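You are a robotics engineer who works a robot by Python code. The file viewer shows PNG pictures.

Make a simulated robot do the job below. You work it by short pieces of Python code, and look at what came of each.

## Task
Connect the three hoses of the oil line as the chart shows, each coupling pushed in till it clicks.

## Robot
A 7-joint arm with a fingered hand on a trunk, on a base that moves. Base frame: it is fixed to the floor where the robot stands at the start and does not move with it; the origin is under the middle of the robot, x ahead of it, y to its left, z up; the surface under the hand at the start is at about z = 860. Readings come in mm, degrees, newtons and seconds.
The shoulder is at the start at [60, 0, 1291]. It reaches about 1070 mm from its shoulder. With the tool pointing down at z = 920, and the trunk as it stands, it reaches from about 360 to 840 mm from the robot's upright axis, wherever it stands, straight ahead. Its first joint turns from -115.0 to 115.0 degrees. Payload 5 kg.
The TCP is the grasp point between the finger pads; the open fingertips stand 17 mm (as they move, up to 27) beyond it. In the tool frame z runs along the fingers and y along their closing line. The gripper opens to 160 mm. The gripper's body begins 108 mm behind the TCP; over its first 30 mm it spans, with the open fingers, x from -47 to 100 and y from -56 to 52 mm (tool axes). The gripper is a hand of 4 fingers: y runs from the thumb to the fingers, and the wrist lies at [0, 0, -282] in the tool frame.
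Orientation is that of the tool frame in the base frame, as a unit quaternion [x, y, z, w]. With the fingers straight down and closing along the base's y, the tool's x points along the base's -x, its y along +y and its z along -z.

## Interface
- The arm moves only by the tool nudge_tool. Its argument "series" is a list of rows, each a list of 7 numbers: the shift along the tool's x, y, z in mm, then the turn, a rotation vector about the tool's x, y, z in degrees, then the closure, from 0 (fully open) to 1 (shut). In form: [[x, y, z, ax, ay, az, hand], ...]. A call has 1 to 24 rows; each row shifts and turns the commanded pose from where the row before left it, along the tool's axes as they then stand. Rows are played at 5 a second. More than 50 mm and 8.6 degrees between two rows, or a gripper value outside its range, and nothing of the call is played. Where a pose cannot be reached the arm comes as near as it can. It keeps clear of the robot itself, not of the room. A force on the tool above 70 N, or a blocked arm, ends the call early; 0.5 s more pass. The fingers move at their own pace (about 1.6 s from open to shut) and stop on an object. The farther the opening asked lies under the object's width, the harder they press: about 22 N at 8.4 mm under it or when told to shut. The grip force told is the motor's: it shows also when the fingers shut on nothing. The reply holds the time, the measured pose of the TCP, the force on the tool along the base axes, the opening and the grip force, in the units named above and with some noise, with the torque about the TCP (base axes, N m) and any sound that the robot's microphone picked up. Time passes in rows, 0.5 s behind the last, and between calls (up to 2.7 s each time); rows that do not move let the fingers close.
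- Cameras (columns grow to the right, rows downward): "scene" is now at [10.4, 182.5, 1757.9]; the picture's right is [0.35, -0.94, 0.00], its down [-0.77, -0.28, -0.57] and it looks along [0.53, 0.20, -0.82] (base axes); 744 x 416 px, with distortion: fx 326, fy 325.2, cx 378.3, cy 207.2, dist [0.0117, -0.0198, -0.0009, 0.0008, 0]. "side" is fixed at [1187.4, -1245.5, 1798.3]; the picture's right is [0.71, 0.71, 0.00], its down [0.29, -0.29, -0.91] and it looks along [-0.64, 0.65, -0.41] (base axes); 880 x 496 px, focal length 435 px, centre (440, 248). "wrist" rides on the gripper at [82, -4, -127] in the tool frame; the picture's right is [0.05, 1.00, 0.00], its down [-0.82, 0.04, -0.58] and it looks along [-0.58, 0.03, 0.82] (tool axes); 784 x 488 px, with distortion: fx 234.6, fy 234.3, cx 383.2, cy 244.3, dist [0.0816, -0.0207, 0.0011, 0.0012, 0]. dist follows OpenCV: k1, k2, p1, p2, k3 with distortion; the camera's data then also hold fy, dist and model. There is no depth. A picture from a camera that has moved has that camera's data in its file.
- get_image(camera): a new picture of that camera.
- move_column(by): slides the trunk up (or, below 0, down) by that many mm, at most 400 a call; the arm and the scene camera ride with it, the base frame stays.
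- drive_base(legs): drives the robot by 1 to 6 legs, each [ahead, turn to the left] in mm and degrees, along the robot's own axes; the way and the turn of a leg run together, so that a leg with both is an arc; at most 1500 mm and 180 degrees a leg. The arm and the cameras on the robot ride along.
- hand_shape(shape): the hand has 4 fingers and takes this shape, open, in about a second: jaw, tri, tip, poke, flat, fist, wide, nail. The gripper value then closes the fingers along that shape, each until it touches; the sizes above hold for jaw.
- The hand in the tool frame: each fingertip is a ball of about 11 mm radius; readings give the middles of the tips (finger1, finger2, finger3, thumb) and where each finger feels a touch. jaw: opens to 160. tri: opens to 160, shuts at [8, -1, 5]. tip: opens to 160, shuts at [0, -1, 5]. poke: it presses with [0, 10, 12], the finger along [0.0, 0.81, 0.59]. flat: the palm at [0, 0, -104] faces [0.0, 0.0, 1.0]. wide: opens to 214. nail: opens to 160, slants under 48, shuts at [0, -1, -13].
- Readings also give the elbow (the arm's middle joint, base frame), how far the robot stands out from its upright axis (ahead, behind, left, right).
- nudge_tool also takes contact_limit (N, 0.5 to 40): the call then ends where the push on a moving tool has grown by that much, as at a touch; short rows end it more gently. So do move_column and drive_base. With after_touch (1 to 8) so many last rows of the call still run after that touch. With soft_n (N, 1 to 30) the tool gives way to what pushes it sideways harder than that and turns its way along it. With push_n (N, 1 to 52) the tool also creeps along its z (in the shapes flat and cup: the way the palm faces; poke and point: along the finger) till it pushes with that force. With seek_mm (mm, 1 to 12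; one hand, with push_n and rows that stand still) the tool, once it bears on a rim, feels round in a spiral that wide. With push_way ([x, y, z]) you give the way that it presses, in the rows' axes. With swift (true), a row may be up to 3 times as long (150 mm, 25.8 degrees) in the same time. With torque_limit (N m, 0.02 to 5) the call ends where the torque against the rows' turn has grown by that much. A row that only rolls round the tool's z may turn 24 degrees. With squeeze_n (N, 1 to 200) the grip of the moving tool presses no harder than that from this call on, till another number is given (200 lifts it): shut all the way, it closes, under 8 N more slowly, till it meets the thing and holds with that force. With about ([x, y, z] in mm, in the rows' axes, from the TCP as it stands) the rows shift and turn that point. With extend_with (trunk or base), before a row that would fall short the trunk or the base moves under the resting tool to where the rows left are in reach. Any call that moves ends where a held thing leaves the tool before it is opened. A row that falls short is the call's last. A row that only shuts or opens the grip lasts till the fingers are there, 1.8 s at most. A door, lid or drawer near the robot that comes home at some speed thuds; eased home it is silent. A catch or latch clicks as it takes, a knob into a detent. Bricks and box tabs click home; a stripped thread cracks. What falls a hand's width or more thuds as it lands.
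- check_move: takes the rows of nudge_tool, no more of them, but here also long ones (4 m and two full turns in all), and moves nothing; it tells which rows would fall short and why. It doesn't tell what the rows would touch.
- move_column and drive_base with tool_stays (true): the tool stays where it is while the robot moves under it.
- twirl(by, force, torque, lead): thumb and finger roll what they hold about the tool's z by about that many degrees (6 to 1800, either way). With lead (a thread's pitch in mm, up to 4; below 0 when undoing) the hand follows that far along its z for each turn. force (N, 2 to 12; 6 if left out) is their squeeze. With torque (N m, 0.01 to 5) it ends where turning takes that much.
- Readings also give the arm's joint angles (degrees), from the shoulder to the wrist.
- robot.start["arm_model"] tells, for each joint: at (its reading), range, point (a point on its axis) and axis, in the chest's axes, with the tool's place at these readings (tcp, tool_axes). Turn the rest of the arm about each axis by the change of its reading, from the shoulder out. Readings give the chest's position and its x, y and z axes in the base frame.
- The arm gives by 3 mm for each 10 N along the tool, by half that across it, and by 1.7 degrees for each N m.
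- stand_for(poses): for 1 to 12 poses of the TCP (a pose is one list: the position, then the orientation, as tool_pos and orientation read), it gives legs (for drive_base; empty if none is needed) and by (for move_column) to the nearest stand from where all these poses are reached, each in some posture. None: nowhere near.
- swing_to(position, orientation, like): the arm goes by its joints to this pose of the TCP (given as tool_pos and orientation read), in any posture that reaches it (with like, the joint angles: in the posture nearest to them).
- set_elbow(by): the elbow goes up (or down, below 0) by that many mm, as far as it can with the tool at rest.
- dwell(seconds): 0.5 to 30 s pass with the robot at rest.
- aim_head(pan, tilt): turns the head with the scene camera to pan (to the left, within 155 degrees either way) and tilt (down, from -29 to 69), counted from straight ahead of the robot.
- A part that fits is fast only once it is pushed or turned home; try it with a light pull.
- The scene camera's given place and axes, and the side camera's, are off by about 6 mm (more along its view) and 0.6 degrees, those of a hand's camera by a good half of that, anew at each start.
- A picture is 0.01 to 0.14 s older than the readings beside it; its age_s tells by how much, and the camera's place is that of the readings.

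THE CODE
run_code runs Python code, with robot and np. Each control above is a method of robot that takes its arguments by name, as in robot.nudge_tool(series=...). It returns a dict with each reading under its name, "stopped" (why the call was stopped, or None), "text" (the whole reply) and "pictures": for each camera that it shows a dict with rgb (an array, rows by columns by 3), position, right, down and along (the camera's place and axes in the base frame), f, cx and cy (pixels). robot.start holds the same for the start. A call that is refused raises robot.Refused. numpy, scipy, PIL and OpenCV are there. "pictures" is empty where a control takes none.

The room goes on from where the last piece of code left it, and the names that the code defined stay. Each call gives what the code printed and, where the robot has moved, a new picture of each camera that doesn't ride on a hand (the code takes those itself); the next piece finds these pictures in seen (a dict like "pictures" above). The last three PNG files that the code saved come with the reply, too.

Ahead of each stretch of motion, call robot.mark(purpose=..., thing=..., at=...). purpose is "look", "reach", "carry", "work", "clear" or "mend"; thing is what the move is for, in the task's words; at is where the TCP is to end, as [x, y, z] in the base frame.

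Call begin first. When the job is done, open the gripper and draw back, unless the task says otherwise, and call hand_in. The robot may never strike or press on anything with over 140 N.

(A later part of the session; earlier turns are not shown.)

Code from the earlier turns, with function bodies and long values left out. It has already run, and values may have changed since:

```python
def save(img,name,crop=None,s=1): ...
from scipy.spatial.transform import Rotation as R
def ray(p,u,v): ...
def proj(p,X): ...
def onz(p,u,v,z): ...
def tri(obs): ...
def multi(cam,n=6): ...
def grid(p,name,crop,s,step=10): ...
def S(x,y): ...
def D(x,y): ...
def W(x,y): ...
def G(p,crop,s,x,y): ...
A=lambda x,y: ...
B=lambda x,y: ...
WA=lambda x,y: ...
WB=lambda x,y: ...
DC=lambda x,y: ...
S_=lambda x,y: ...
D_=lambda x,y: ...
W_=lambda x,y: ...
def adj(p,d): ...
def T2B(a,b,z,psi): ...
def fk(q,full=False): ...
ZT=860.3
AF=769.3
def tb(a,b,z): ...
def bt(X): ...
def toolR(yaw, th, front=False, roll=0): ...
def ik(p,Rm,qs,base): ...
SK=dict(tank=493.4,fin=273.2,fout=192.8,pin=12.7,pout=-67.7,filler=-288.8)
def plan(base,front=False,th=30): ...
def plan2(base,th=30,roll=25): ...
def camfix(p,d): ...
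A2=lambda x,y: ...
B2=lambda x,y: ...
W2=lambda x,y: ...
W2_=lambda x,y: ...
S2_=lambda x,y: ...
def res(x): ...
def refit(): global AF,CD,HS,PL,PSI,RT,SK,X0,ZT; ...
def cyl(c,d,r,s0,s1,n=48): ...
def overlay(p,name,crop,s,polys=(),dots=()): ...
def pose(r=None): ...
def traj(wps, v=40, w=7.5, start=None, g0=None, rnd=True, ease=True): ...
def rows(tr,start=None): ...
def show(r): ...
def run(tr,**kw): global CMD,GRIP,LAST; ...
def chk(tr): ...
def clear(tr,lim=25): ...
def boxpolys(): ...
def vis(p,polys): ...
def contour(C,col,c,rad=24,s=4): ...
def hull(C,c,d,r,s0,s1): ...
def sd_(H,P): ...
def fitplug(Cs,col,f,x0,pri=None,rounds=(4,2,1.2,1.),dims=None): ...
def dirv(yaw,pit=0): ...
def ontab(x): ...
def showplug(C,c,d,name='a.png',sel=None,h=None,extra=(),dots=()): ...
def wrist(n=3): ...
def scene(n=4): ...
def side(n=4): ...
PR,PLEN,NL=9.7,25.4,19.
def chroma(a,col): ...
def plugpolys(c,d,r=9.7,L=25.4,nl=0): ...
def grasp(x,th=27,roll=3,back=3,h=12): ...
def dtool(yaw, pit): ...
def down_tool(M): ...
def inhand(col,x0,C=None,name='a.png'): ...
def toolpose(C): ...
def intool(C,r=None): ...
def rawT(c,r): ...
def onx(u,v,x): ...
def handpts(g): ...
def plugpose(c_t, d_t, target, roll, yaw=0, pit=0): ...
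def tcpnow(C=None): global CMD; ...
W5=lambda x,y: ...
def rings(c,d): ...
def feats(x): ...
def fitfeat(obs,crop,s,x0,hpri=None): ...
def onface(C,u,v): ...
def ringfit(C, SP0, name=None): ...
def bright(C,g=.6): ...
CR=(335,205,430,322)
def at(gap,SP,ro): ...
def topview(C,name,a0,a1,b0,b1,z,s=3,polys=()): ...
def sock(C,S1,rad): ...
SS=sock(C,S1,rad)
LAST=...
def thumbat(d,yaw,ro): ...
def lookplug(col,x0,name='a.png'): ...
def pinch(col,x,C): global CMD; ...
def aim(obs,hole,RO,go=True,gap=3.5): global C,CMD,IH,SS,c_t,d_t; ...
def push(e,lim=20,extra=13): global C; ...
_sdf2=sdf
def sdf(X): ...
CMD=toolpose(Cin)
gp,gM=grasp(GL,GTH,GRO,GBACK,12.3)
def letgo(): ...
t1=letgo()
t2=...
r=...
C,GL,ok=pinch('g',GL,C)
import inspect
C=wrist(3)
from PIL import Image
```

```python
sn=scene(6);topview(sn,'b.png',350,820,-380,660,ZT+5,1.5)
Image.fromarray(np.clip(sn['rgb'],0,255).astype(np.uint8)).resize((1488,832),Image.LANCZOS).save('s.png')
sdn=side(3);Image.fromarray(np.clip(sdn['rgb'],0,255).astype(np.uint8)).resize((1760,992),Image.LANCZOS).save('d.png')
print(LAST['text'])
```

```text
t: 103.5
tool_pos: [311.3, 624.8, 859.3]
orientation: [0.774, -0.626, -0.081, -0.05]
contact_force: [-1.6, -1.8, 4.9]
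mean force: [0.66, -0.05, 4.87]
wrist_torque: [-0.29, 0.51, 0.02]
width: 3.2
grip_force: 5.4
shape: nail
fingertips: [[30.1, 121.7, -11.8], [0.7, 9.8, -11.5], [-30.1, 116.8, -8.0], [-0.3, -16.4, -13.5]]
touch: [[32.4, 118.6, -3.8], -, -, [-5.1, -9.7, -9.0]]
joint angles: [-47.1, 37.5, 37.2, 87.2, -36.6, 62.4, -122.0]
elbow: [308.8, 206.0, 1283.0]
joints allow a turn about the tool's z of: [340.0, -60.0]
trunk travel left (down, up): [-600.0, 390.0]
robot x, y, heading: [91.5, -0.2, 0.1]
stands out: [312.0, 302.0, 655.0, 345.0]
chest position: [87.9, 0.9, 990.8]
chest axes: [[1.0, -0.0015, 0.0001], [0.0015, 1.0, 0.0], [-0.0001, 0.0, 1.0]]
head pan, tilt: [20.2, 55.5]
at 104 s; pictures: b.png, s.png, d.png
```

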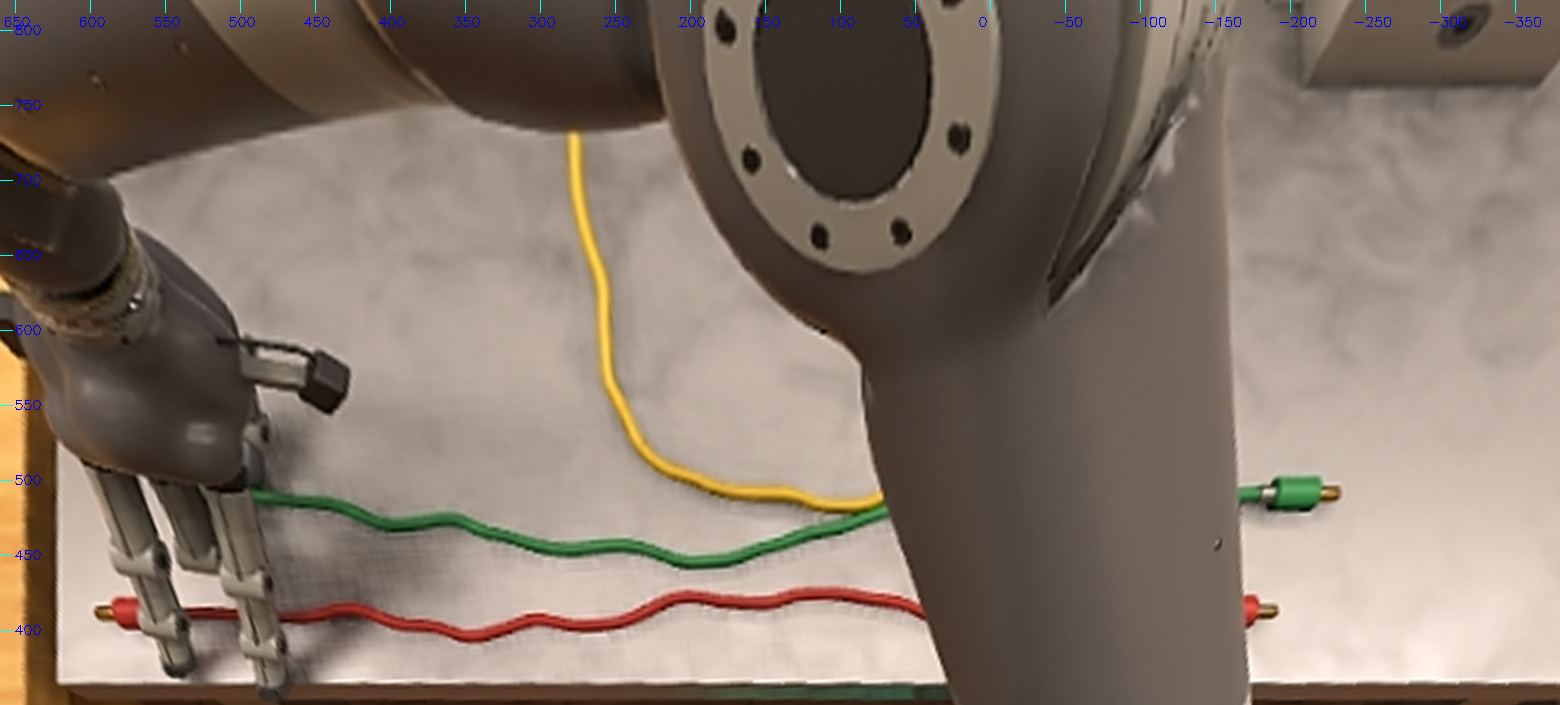

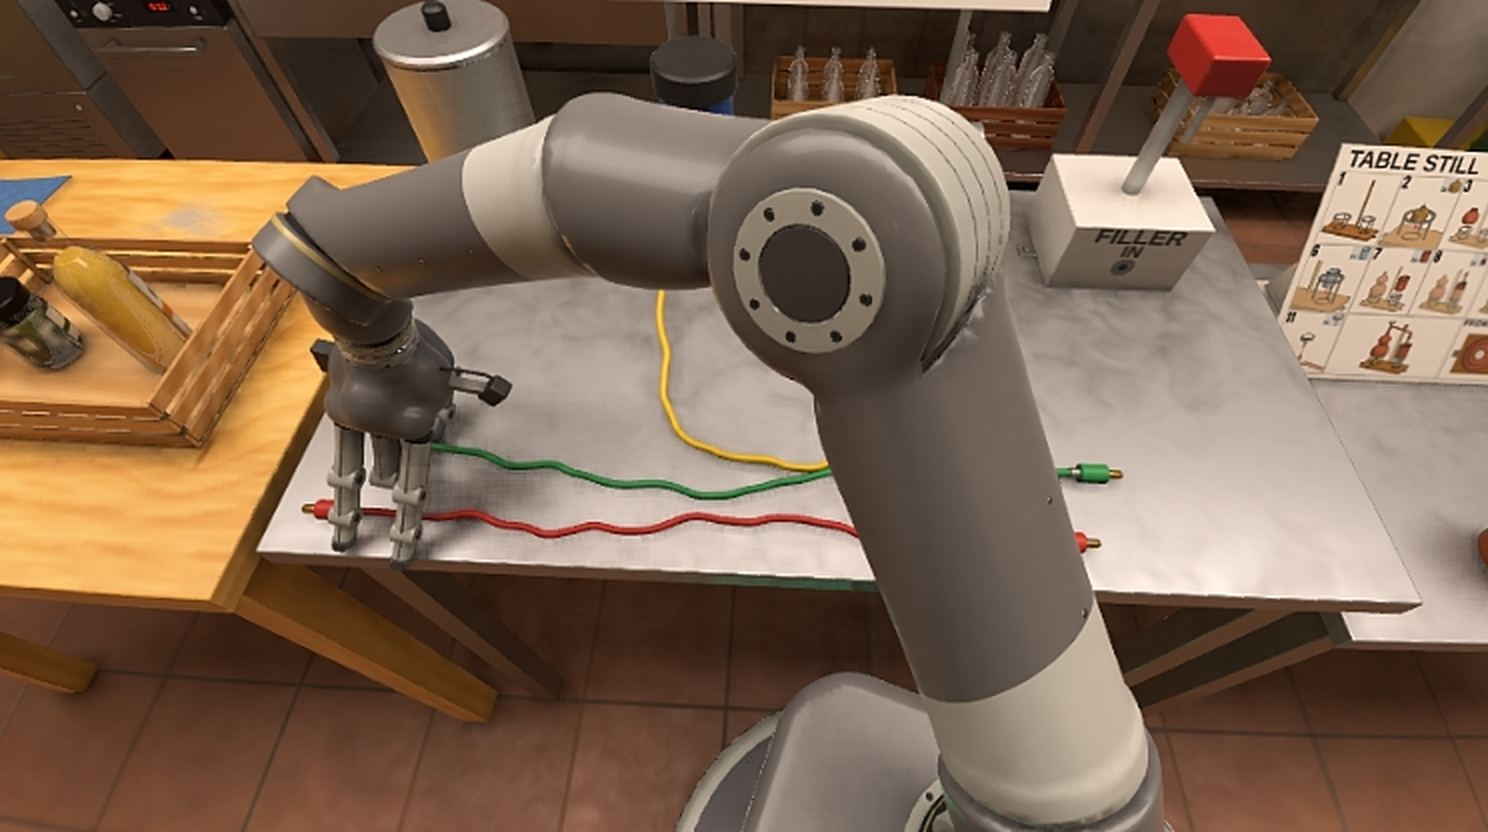

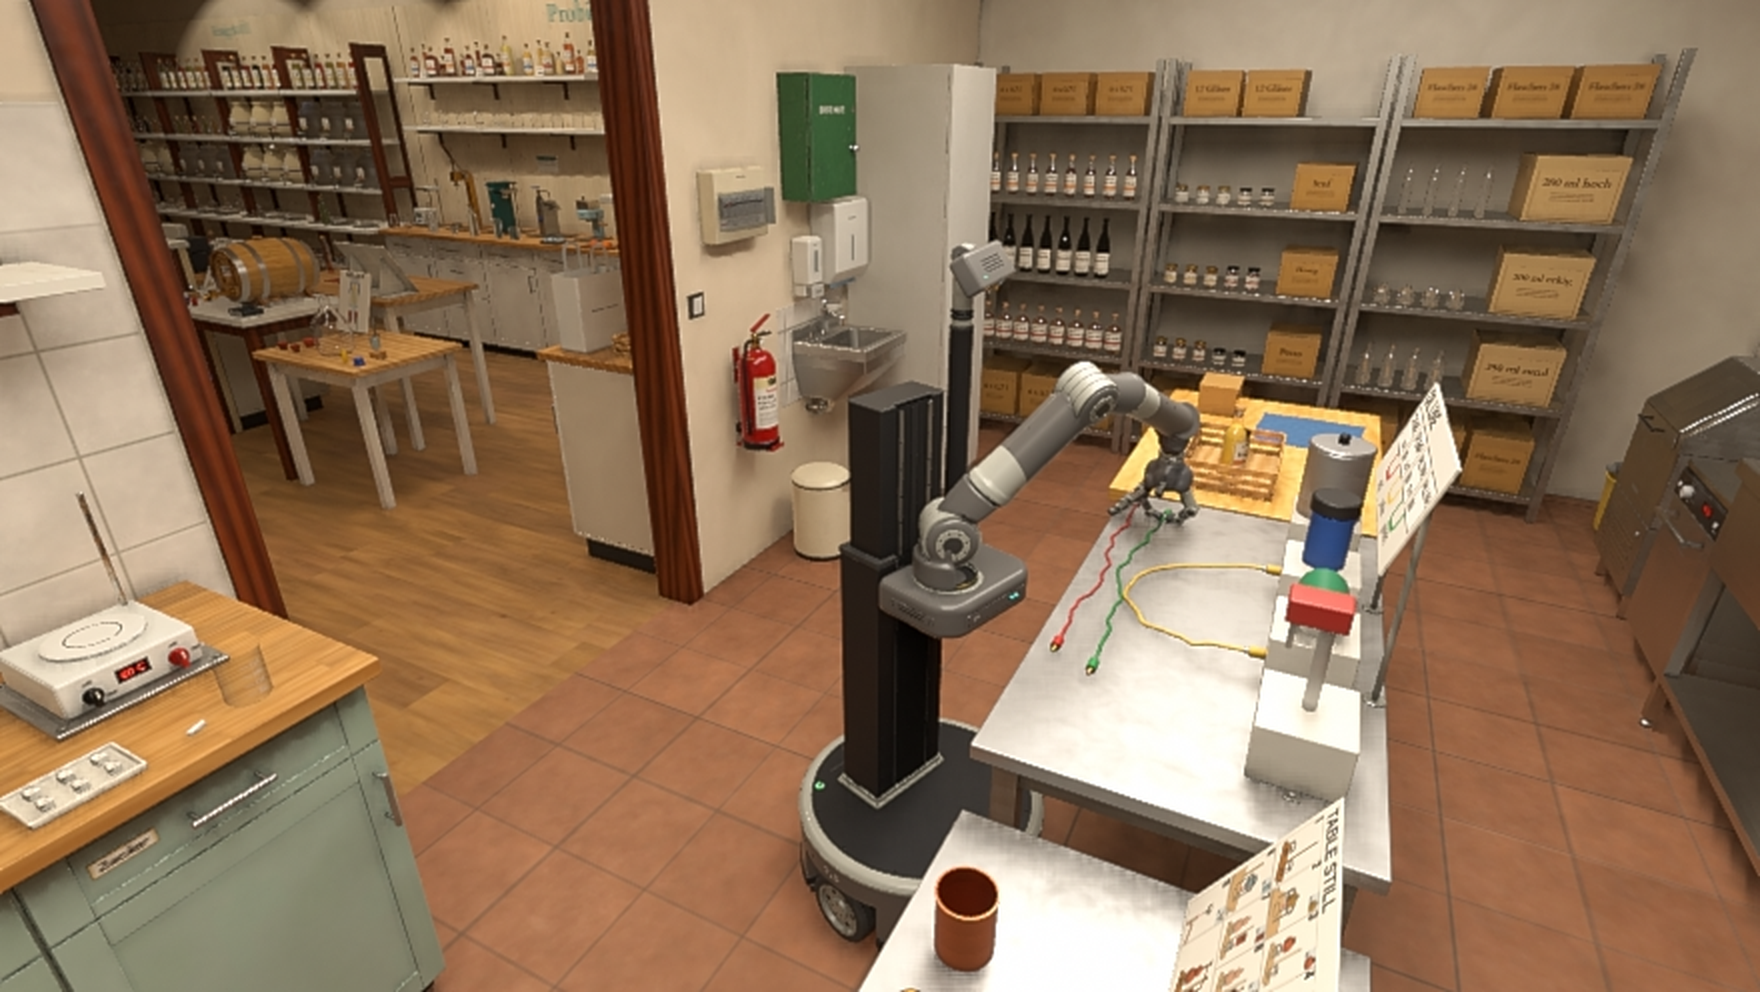

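```python
IH=np.array([-22.3,-1.8,-4.2,2,10.5]);c_t,d_t=IH[:3],dtool(*IH[3:])
CMD0=CMD
p0,M0=CMD[0]-[0,0,2.5],CMD[1]
yaw=84;RO=51;SP=np.array([AF+1,SK['fout'],ZT+HS])
t1=traj([(p0+tb(0,-4,26),R.from_rotvec(dirv(yaw)*np.radians(5)).as_matrix()@M0)],v=9,start=(p0,M0))
t2=traj([plugpose(c_t,d_t,tb(530,480,ZT+90),12,70),plugpose(c_t,d_t,tb(615,350,ZT+115),30,38),plugpose(c_t,d_t,tb(672,225,ZT+75),48,8),plugpose(c_t,d_t,tb(696,SP[1],SP[2]+2),RO,0),at(16,SP,RO)],v=24,w=6.5,start=t1[-1][:2])
print(len(t1),len(t2));clear(t1+t2[:3],40);clear(t2[3:],40);clear([at(-17,SP,RO)+(1,)],30)
chk(t1+t2)
base=(88,1,0,991)
q=np.array(LAST['joint angles'])
for p,M,g in (t1+t2+[at(-17,SP,RO)+(1,)])[::2]:
    q,e=ik(p,M,q,base);print(q.round(0),round(e,1))
q,e=ik(*at(-17,SP,RO),q,base);print(q.round(0),round(e,1))
```

```text
4 19
{'table': (-17.5, 0, [30.0, 94.0, 6.0])}
{'table': (3.0, 15, [0.0, -44.0, -25.0]), 'filterbox': (24.5, 15, [-30.0, 94.0, 6.0])}
{'table': (3.0, 0, [0.0, -44.0, -25.0]), 'filterbox': (0.7, 0, [-30.0, 94.0, 6.0]), 'pumpbox': (20.4, 0, [-22.0, -30.0, -128.0]), 'filter': (23.5, 0, [-30.0, 85.0, -15.0])}
23 rows: every row is in reach
fingertips at the last pose, as now bent (base frame): [[557.0, 465.0, 990.0], [604.0, 401.0, 909.0], [617.0, 472.0, 985.0], [609.0, 383.0, 890.0]]
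[ -53.   35.   27.   87.  -27.   62. -128.] 0.0
[ -57.   34.   19.   85.  -19.   66. -137.] 0.0
[ -60.   32.   13.   84.  -14.   69. -140.] 0.0
[ -61.   29.    8.   82.   -9.   75. -137.] 0.0
[ -57.   27.    4.   85.   -3.   76. -135.] 0.0
[ -52.   24.    1.   88.    5.   76. -135.] 0.0
[ -47.   22.   -0.   92.   11.   76. -134.] 0.0
[ -41.   20.   -2.   98.   21.   73. -135.] 0.0
[ -35.   19.   -2.  105.   32.   69. -138.] 0.0
[ -29.   20.   -3.  110.   44.   66. -142.] 0.0
[ -24.   22.   -2.  113.   52.   63. -146.] 0.0
[ -23.   26.   -2.  110.   53.   63. -146.] 0.0
[ -22.   30.   -1.  103.   51.   64. -144.] 0.0
at 104 s; pictures: scene, side
```

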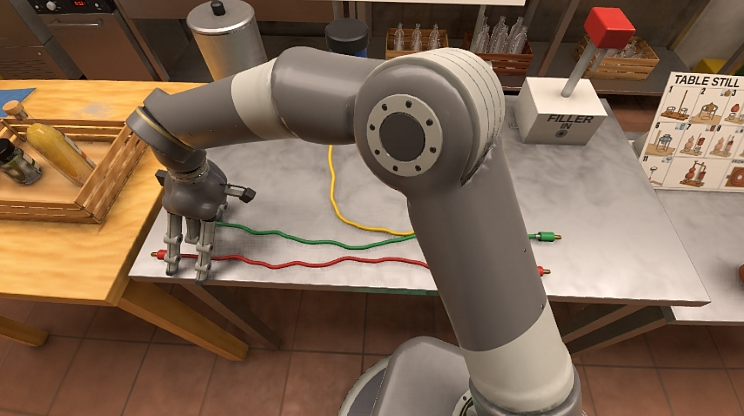

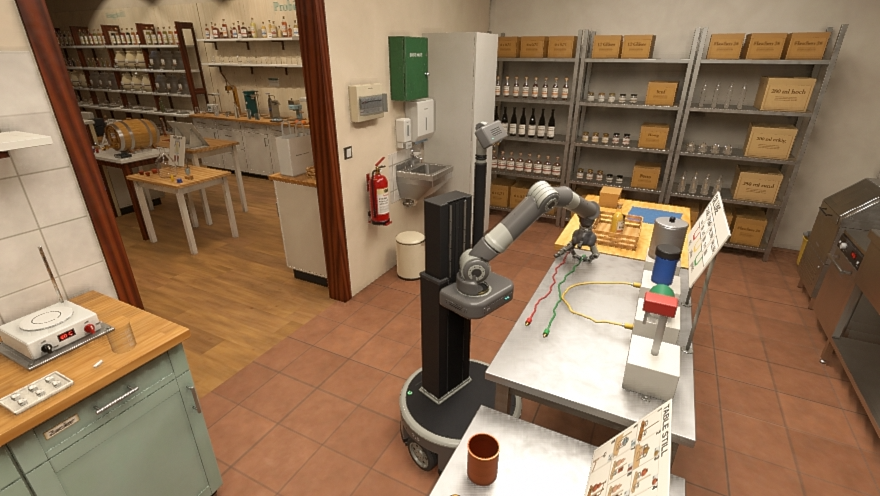

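```python
CMD=(p0,M0)
robot.mark(purpose='carry',thing='green hose coupling to FILTER OUT',at=t2[-1][0].tolist())
r=run(t1)
held=r['grip_force']>1.5 and r['width']>1.5
print(held)
if held:
    r=run(t2,squeeze_n=14)
C=wrist(3);grid(bright(C,.7),'a.png',CR,10,10)
Image.fromarray(np.clip(C['rgb'],0,255).astype(np.uint8)).save('w.png')
```

```text
t 105.0 stop: None | tcp(tab) [490.18 494.61 883.8 ] F(tab) [-0.06 -0.82 -1.2 ] w 2.1 grip 2.4 q [-44.2, 37.9, 39.5, 83.7, -34.0, 68.9, -127.8] 
  tips [[30.3, 108.5, -1.7], [-0.1, 10.0, -11.2], [-30.1, 108.1, -1.9], [-0.3, -16.4, -13.5]] err [1.17 0.47 1.  ] [ 0.07 -0.25  0.05]
  > joints allow a turn about the tool's z of: [350.0, -50.0]
True
t 109.3 stop: None | tcp(tab) [699.43 197.37 896.5 ] F(tab) [-0.35  0.22 -0.9 ] w 0.1 grip 6.5 q [11.7, 31.8, 40.8, 109.6, 38.0, 45.2, -129.4] 
  tips [[30.4, 93.6, 5.0], [-0.4, 8.5, -10.7], [-29.7, 94.7, 5.5], [0.6, -16.4, -13.2]] err [-0.26 -0.59  1.21] [0.42 0.13 0.17]
  > touch: [-, -, -, [-9.9, -10.5, -8.8]]
  > joints allow a turn about the tool's z of: [320.0, -120.0]
at 109 s; pictures: scene, side, a.png, w.png
```

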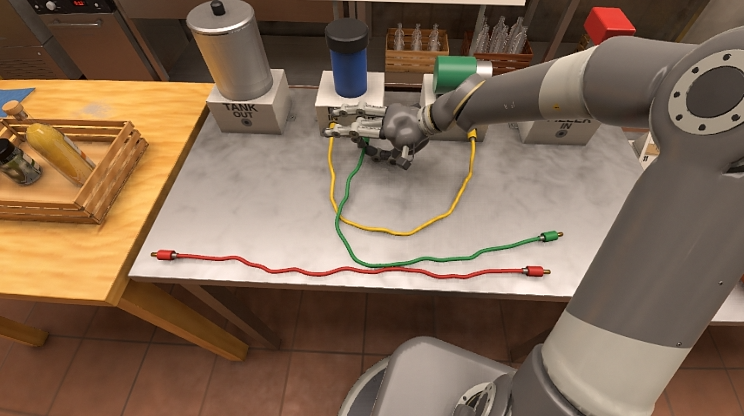

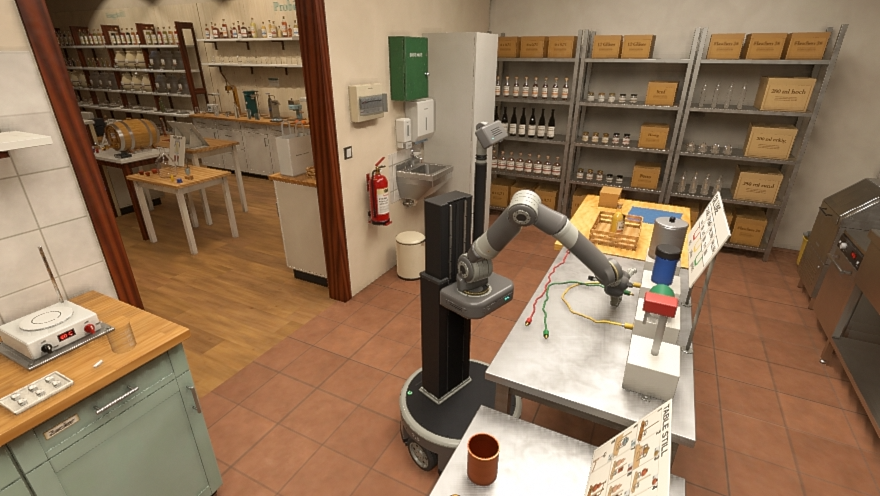

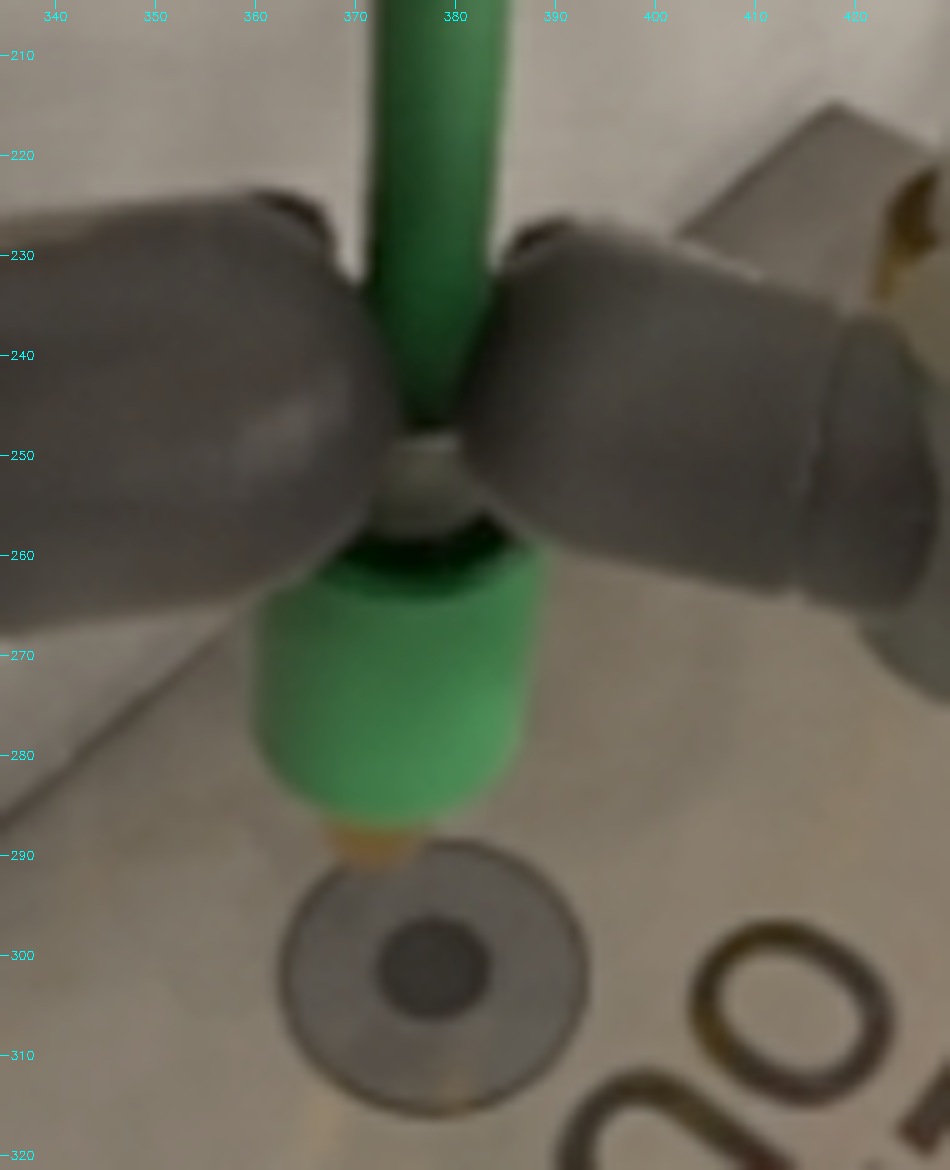

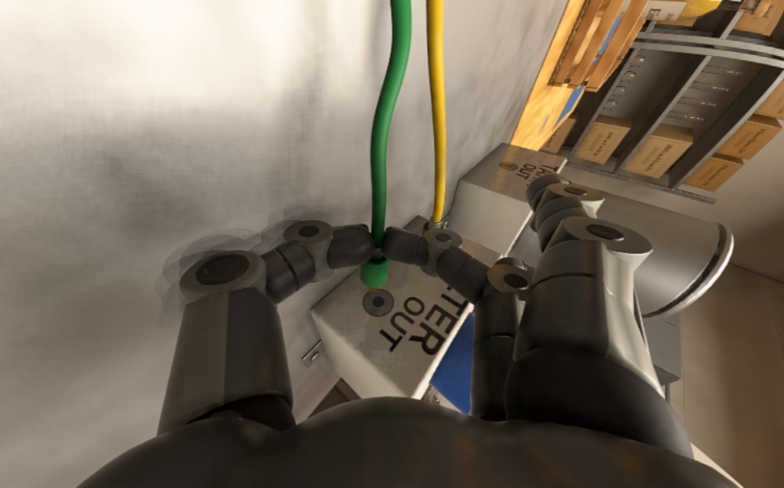

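```python
obs=dict(v1=436,v2=537,v3=600,v4=826,v5=872,bl=252,br=551,nu=374)
aim(obs,(435,969),RO,go=False)
p,M=toolpose(C)
overlay(bright(C,.6),'a.png',CR,10,rings(p+M@c_t,M@d_t))
grid(bright(C,.55),'b.png',CR,10,10)
```

```text
in hand [-21.93  -2.27  -3.19  -6.53  12.71] ahead of pinch 23.1, below 3.7 nipple [-48.1   -5.35   2.71] res [-1.1  2.1 -1.7  1.  -0.6  3.8 -4.3  0.5 -1.5]
ring [190.05 898.6   12.91] inliers 53
socket [766.9  190.1  898.55] nipple [747.65 188.64 893.97] [ 0.99 -0.06 -0.14]
{'table': (0.7, 0, [0.0, -44.0, -25.0]), 'filterbox': (9.5, 0, [-30.0, 94.0, 6.0])}
at 109 s; pictures: a.png, b.png
```

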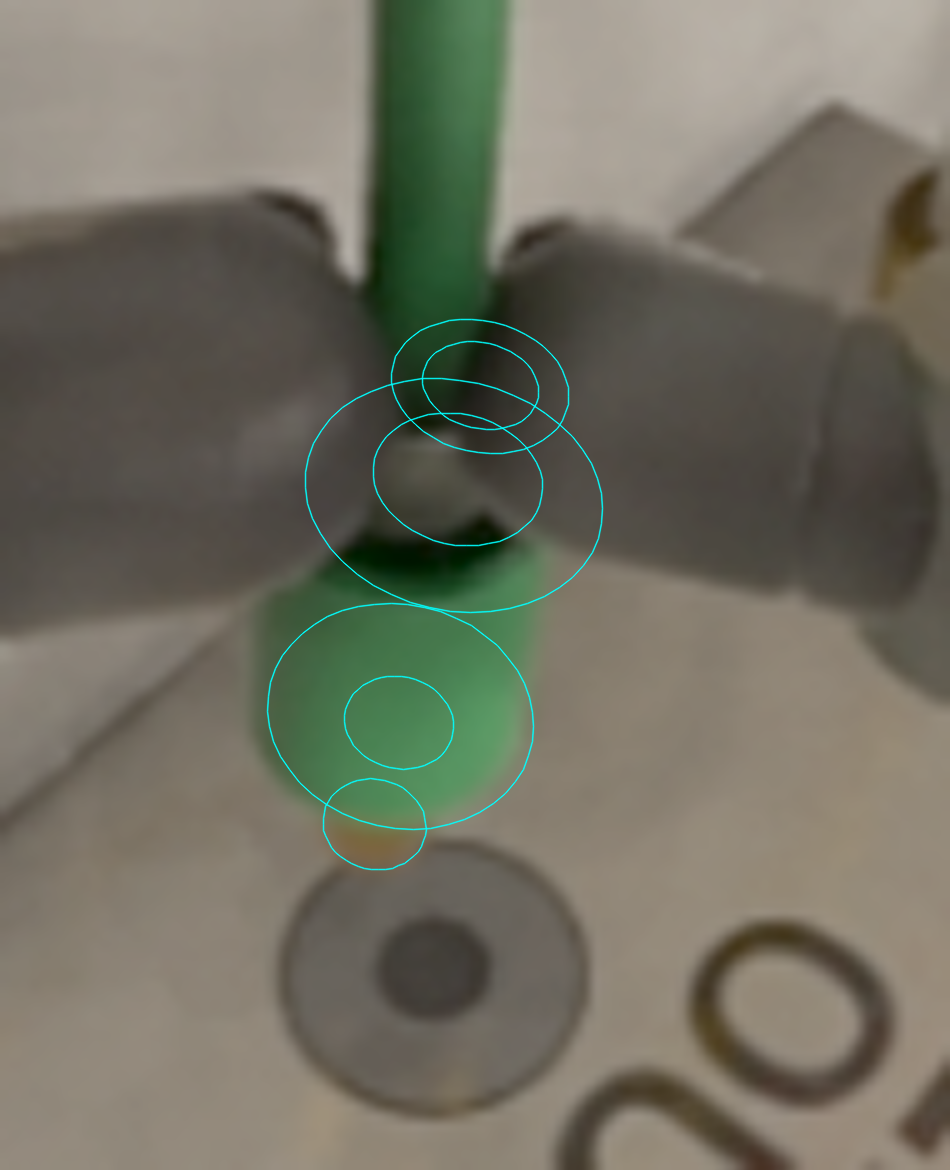

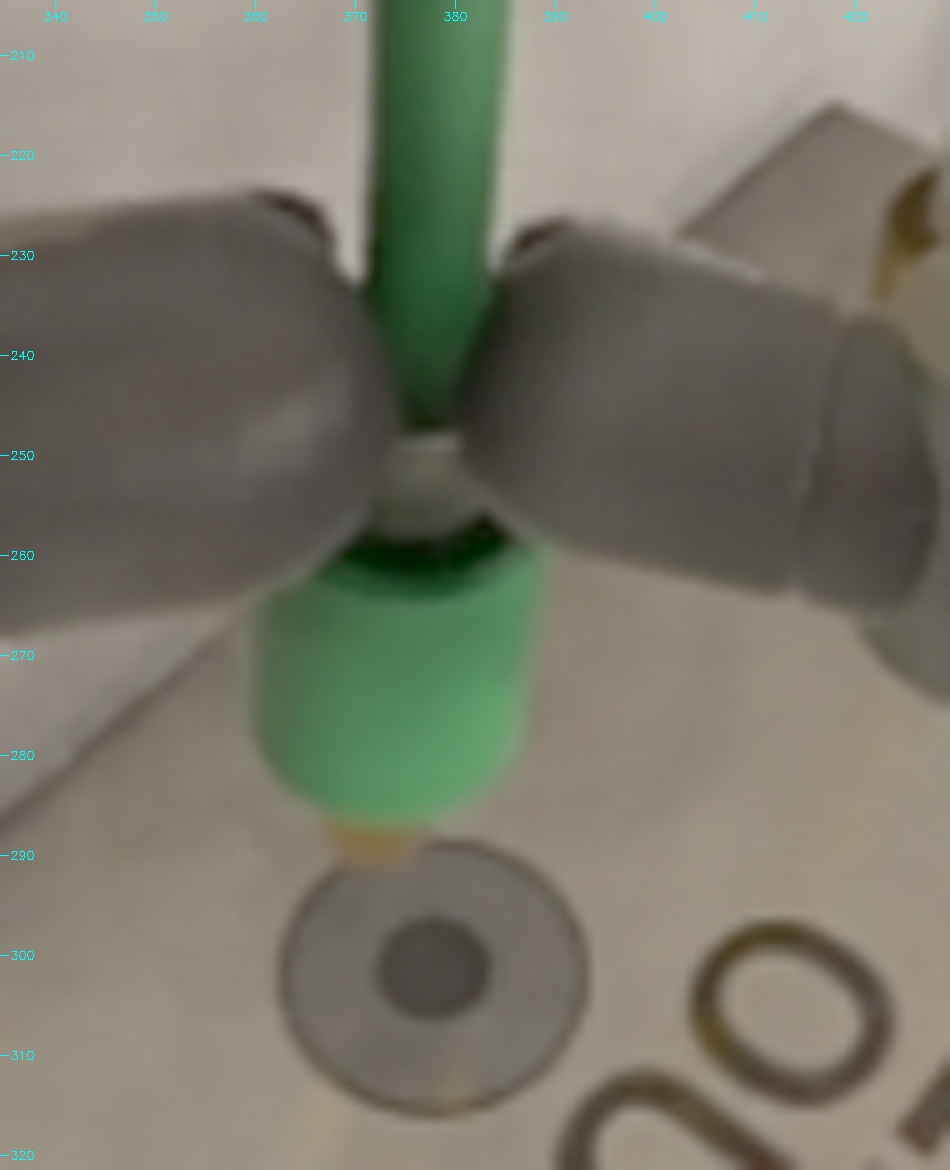

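```python
obs=dict(v1=436,v2=537,v3=600,v4=826,v5=872,bl=253,br=525,nu=374,rr=556)
aim(obs,(435,969),RO,go=False)
p,M=toolpose(C)
overlay(bright(C,.6),'a.png',CR,10,rings(p+M@c_t,M@d_t))
for ro in (47,49,51,53): print(ro);clear([at(-17,SS,ro)+(1,)],15)
```

```text
in hand [-23.31  -4.22  -1.83  -2.28  12.85] ahead of pinch 25.1, below 4.7 nipple [-49.61  -5.3    4.17] res [-0.7  2.3 -1.7  0.8 -0.6  0.3 -1.3  0.7  0.3 -0.2]
ring [190.05 898.6   12.91] inliers 53
socket [766.9  190.1  898.55] nipple [749.4  189.55 893.24] [ 1.   -0.01 -0.08]
{'table': (4.1, 0, [0.0, -44.0, -25.0]), 'filterbox': (7.4, 0, [-30.0, 94.0, 6.0])}
47
{'table': (6.9, 0, [0.0, -44.0, -25.0]), 'filterbox': (3.6, 0, [-30.0, 94.0, 6.0])}
49
{'table': (5.5, 0, [0.0, -44.0, -25.0]), 'filterbox': (5.5, 0, [-30.0, 94.0, 6.0])}
51
{'table': (4.1, 0, [0.0, -44.0, -25.0]), 'filterbox': (7.4, 0, [-30.0, 94.0, 6.0])}
53
{'table': (2.7, 0, [0.0, -44.0, -25.0]), 'filterbox': (9.4, 0, [-30.0, 94.0, 6.0])}
at 109 s; pictures: a.png
```

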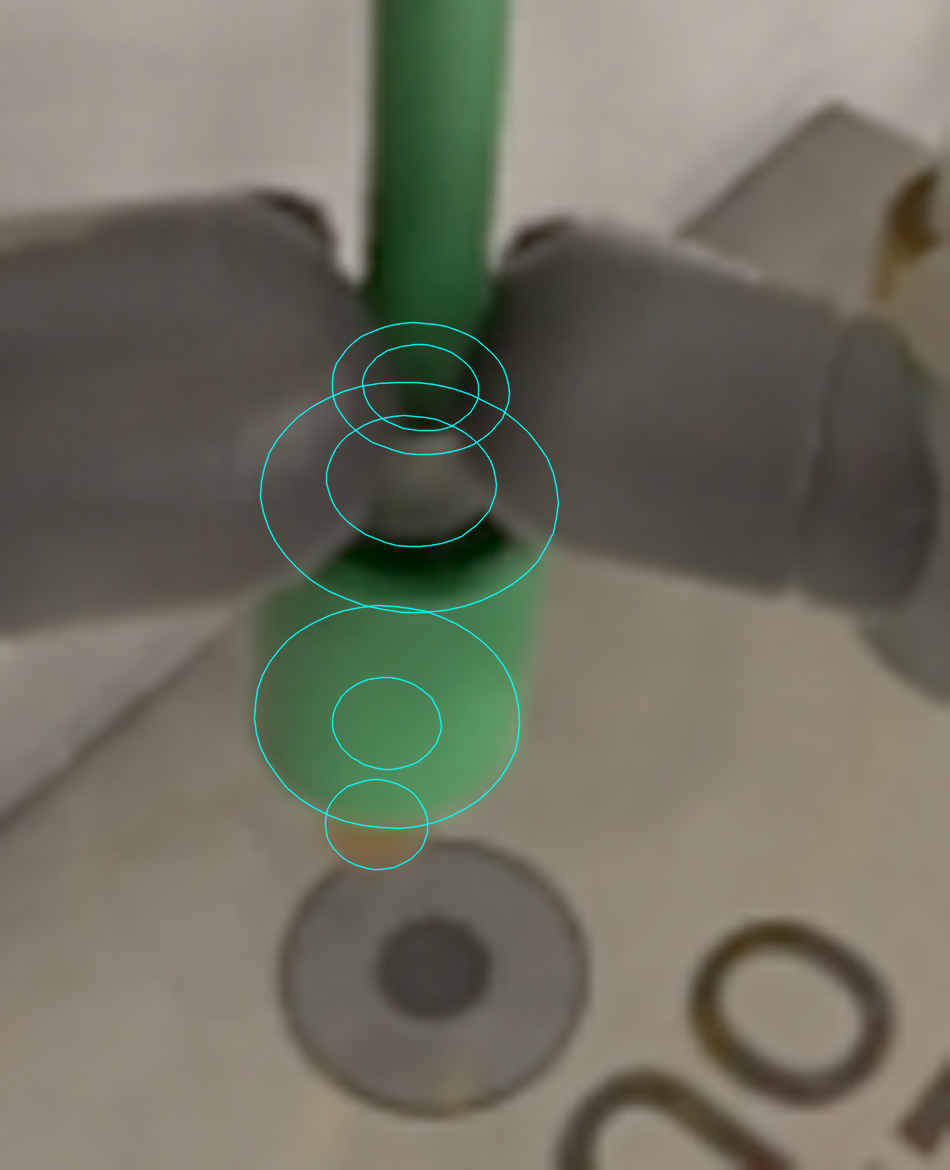

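```python
RO=50
robot.mark(purpose='carry',thing='green hose coupling to FILTER OUT',at=at(3.5,SS,RO)[0].tolist())
e=aim(obs,(435,969),RO)
```

```text
in hand [-23.31  -4.22  -1.83  -2.28  12.85] ahead of pinch 25.1, below 4.7 nipple [-49.61  -5.3    4.17] res [-0.7  2.3 -1.7  0.8 -0.6  0.3 -1.3  0.7  0.3 -0.2]
ring [190.05 898.6   12.91] inliers 53
socket [766.9  190.1  898.55] nipple [749.4  189.55 893.24] [ 1.   -0.01 -0.08]
{'table': (4.8, 0, [0.0, -44.0, -25.0]), 'filterbox': (6.4, 0, [-30.0, 94.0, 6.0])}
t 110.2 stop: None | tcp(tab) [710.18 197.77 897.6 ] F(tab) [0.28 1.17 0.3 ] w 0.1 grip 6.1 q [12.6, 32.0, 42.3, 109.8, 39.8, 41.6, -133.0] 
  tips [[30.4, 93.6, 5.0], [-0.4, 8.5, -10.7], [-29.9, 94.8, 4.0], [0.6, -16.4, -13.2]] err [0.24 0.19 0.97] [ 0.05 -0.03 -0.34]
  > touch: [-, -, -, [-10.2, -11.2, -8.9]]
  > joints allow a turn about the tool's z of: [330.0, -120.0]
ring [190.54 898.02  12.97] inliers 45
socket-nipple [ 5.8   0.86 -0.94] [ 1.   -0.01  0.  ]
at 110 s; pictures: scene, side, a.png
```

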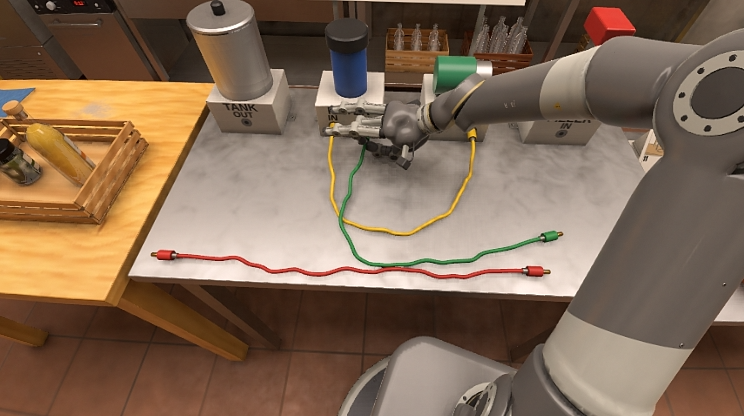

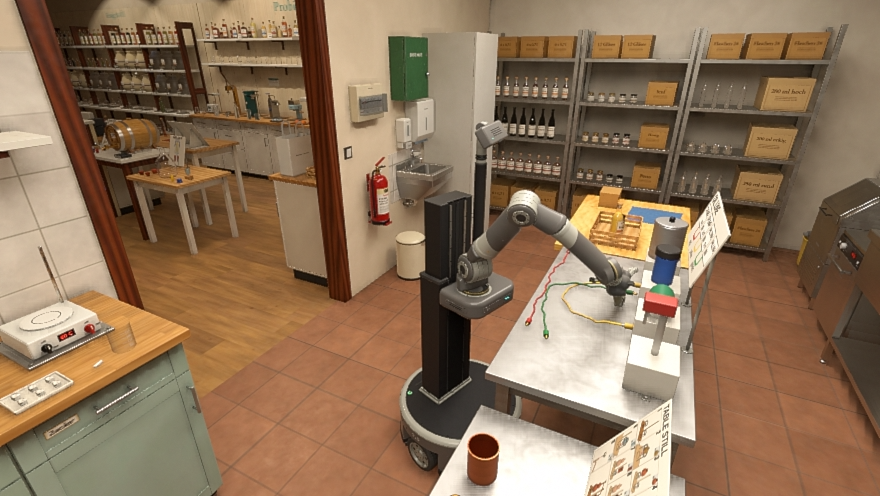

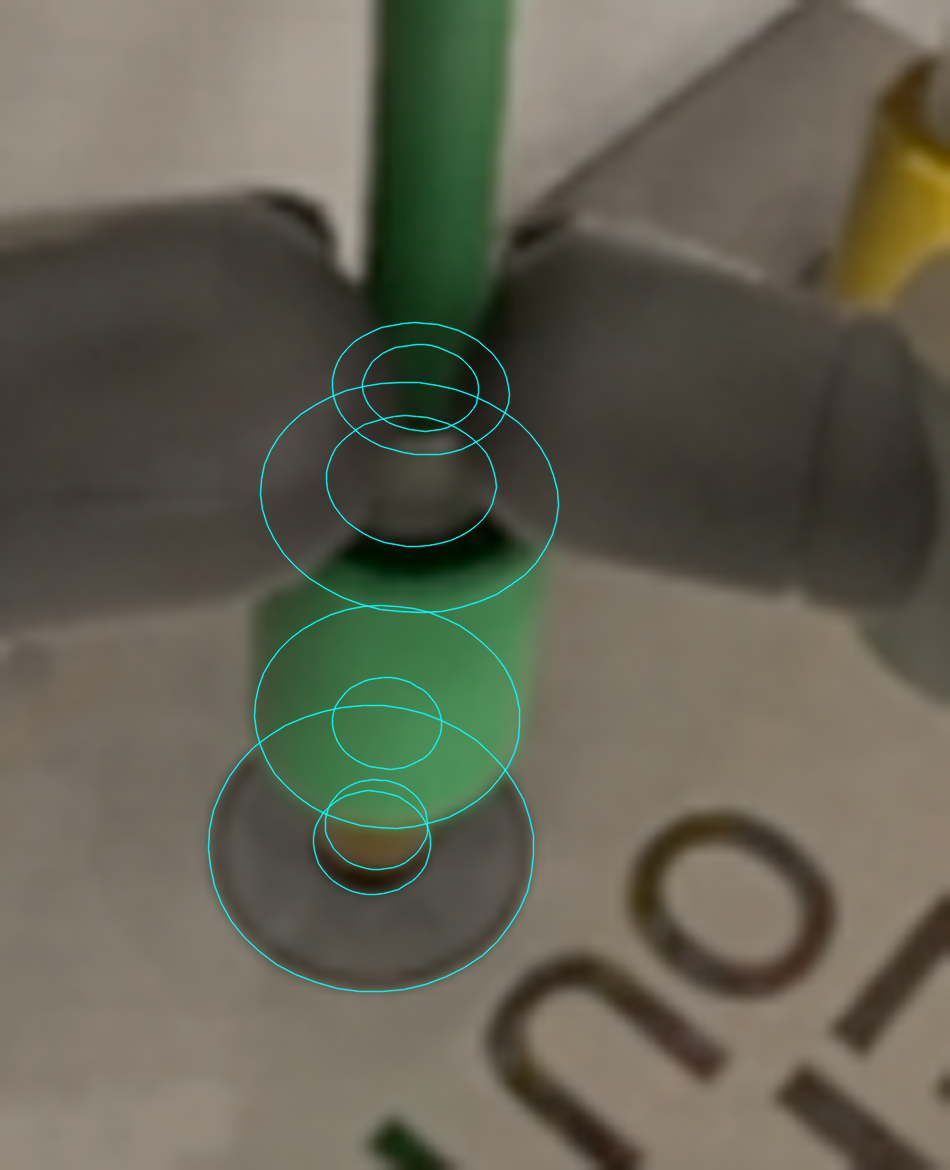

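```python
robot.mark(purpose='work',thing='green hose coupling into FILTER OUT',at=at(-17,SS,RO)[0].tolist())
r=push(e)
```

```text
t 113.5 stop: stopped in row 13: the force on the tool changed by as much as was asked; the commanded pose now lies on the row's line, as far along as the tool got | tcp(tab) [733.54 198.49 896.6 ] F(tab) [-5.42  1.13  1.  ] w 0.1 grip 14.4 q [10.0, 34.5, 40.4, 105.3, 36.4, 42.9, -130.5] 
  tips [[30.2, 95.2, 5.9], [0.5, 9.3, -10.9], [-29.9, 94.8, 4.0], [0.2, -16.4, -12.0]] err [-8.19  0.22  0.73] [-0.04  0.28 -0.21]
  > touch: [-, -, -, [-7.8, -9.0, -2.9]]
  > joints allow a turn about the tool's z of: [330.0, -110.0]
  > heard: snap
  > stopped in row 13: the force on the tool changed by as much as was asked; the commanded pose now lies on the row's line, as far along as the tool got
nipple [782.26 190.02 897.65] [-0.01, 0.01, -0.07]
at 113 s; pictures: scene, side, a.png
```

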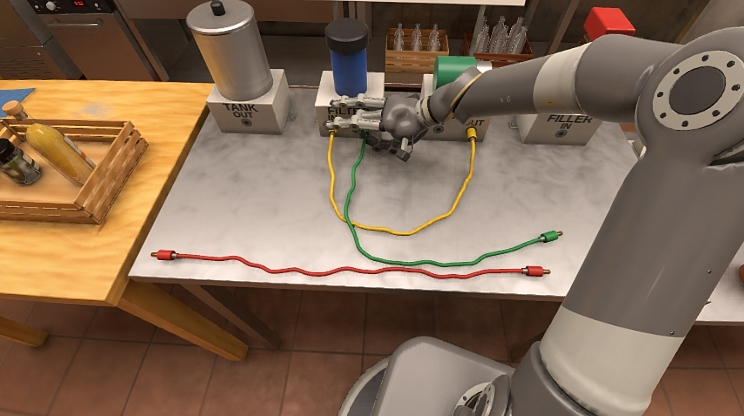

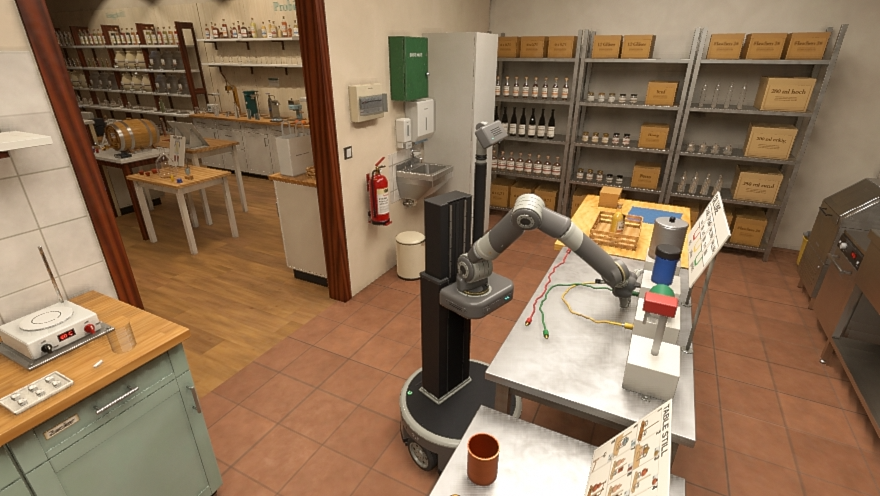

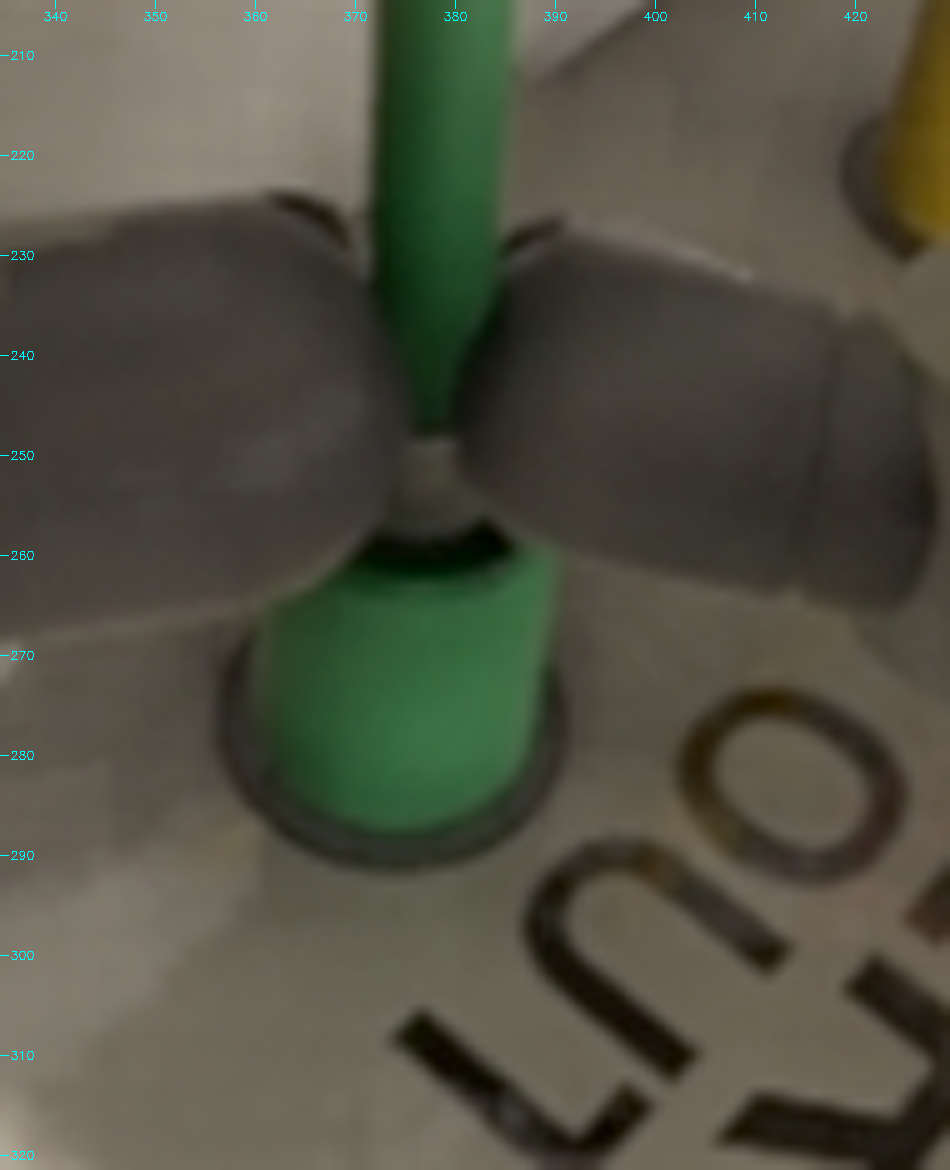

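```python
PLUGGED=['pout','fin','fout']
sn=scene(8)
g=bt(onz(sn,549,236,ZT+PR));GR,sel=fitplug([sn],'g',ontab,[g[0],g[1],-78],rounds=(1.5,1,.7))
g=bt(onz(sn,535,271,ZT+PR));RRt,sel=fitplug([sn],'r',ontab,[g[0],g[1],-90],rounds=(1.5,1,.7))
g=bt(onz(sn,165,255,ZT+PR));RL,sel=fitplug([sn],'r',ontab,[g[0],g[1],90],rounds=(1.5,1,.7))
topview(sn,'b.png',350,820,-380,660,ZT+5,1.5)
overlay(sn,'a.png',(500,220,580,290),12,rings(*ontab(GR))+rings(*ontab(RRt)))
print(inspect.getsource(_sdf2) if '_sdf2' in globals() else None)
```

```text
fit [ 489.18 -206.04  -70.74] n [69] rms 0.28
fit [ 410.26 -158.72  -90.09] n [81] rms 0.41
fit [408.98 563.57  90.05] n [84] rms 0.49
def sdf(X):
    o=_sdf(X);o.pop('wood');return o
at 113 s; pictures: b.png, a.png
```

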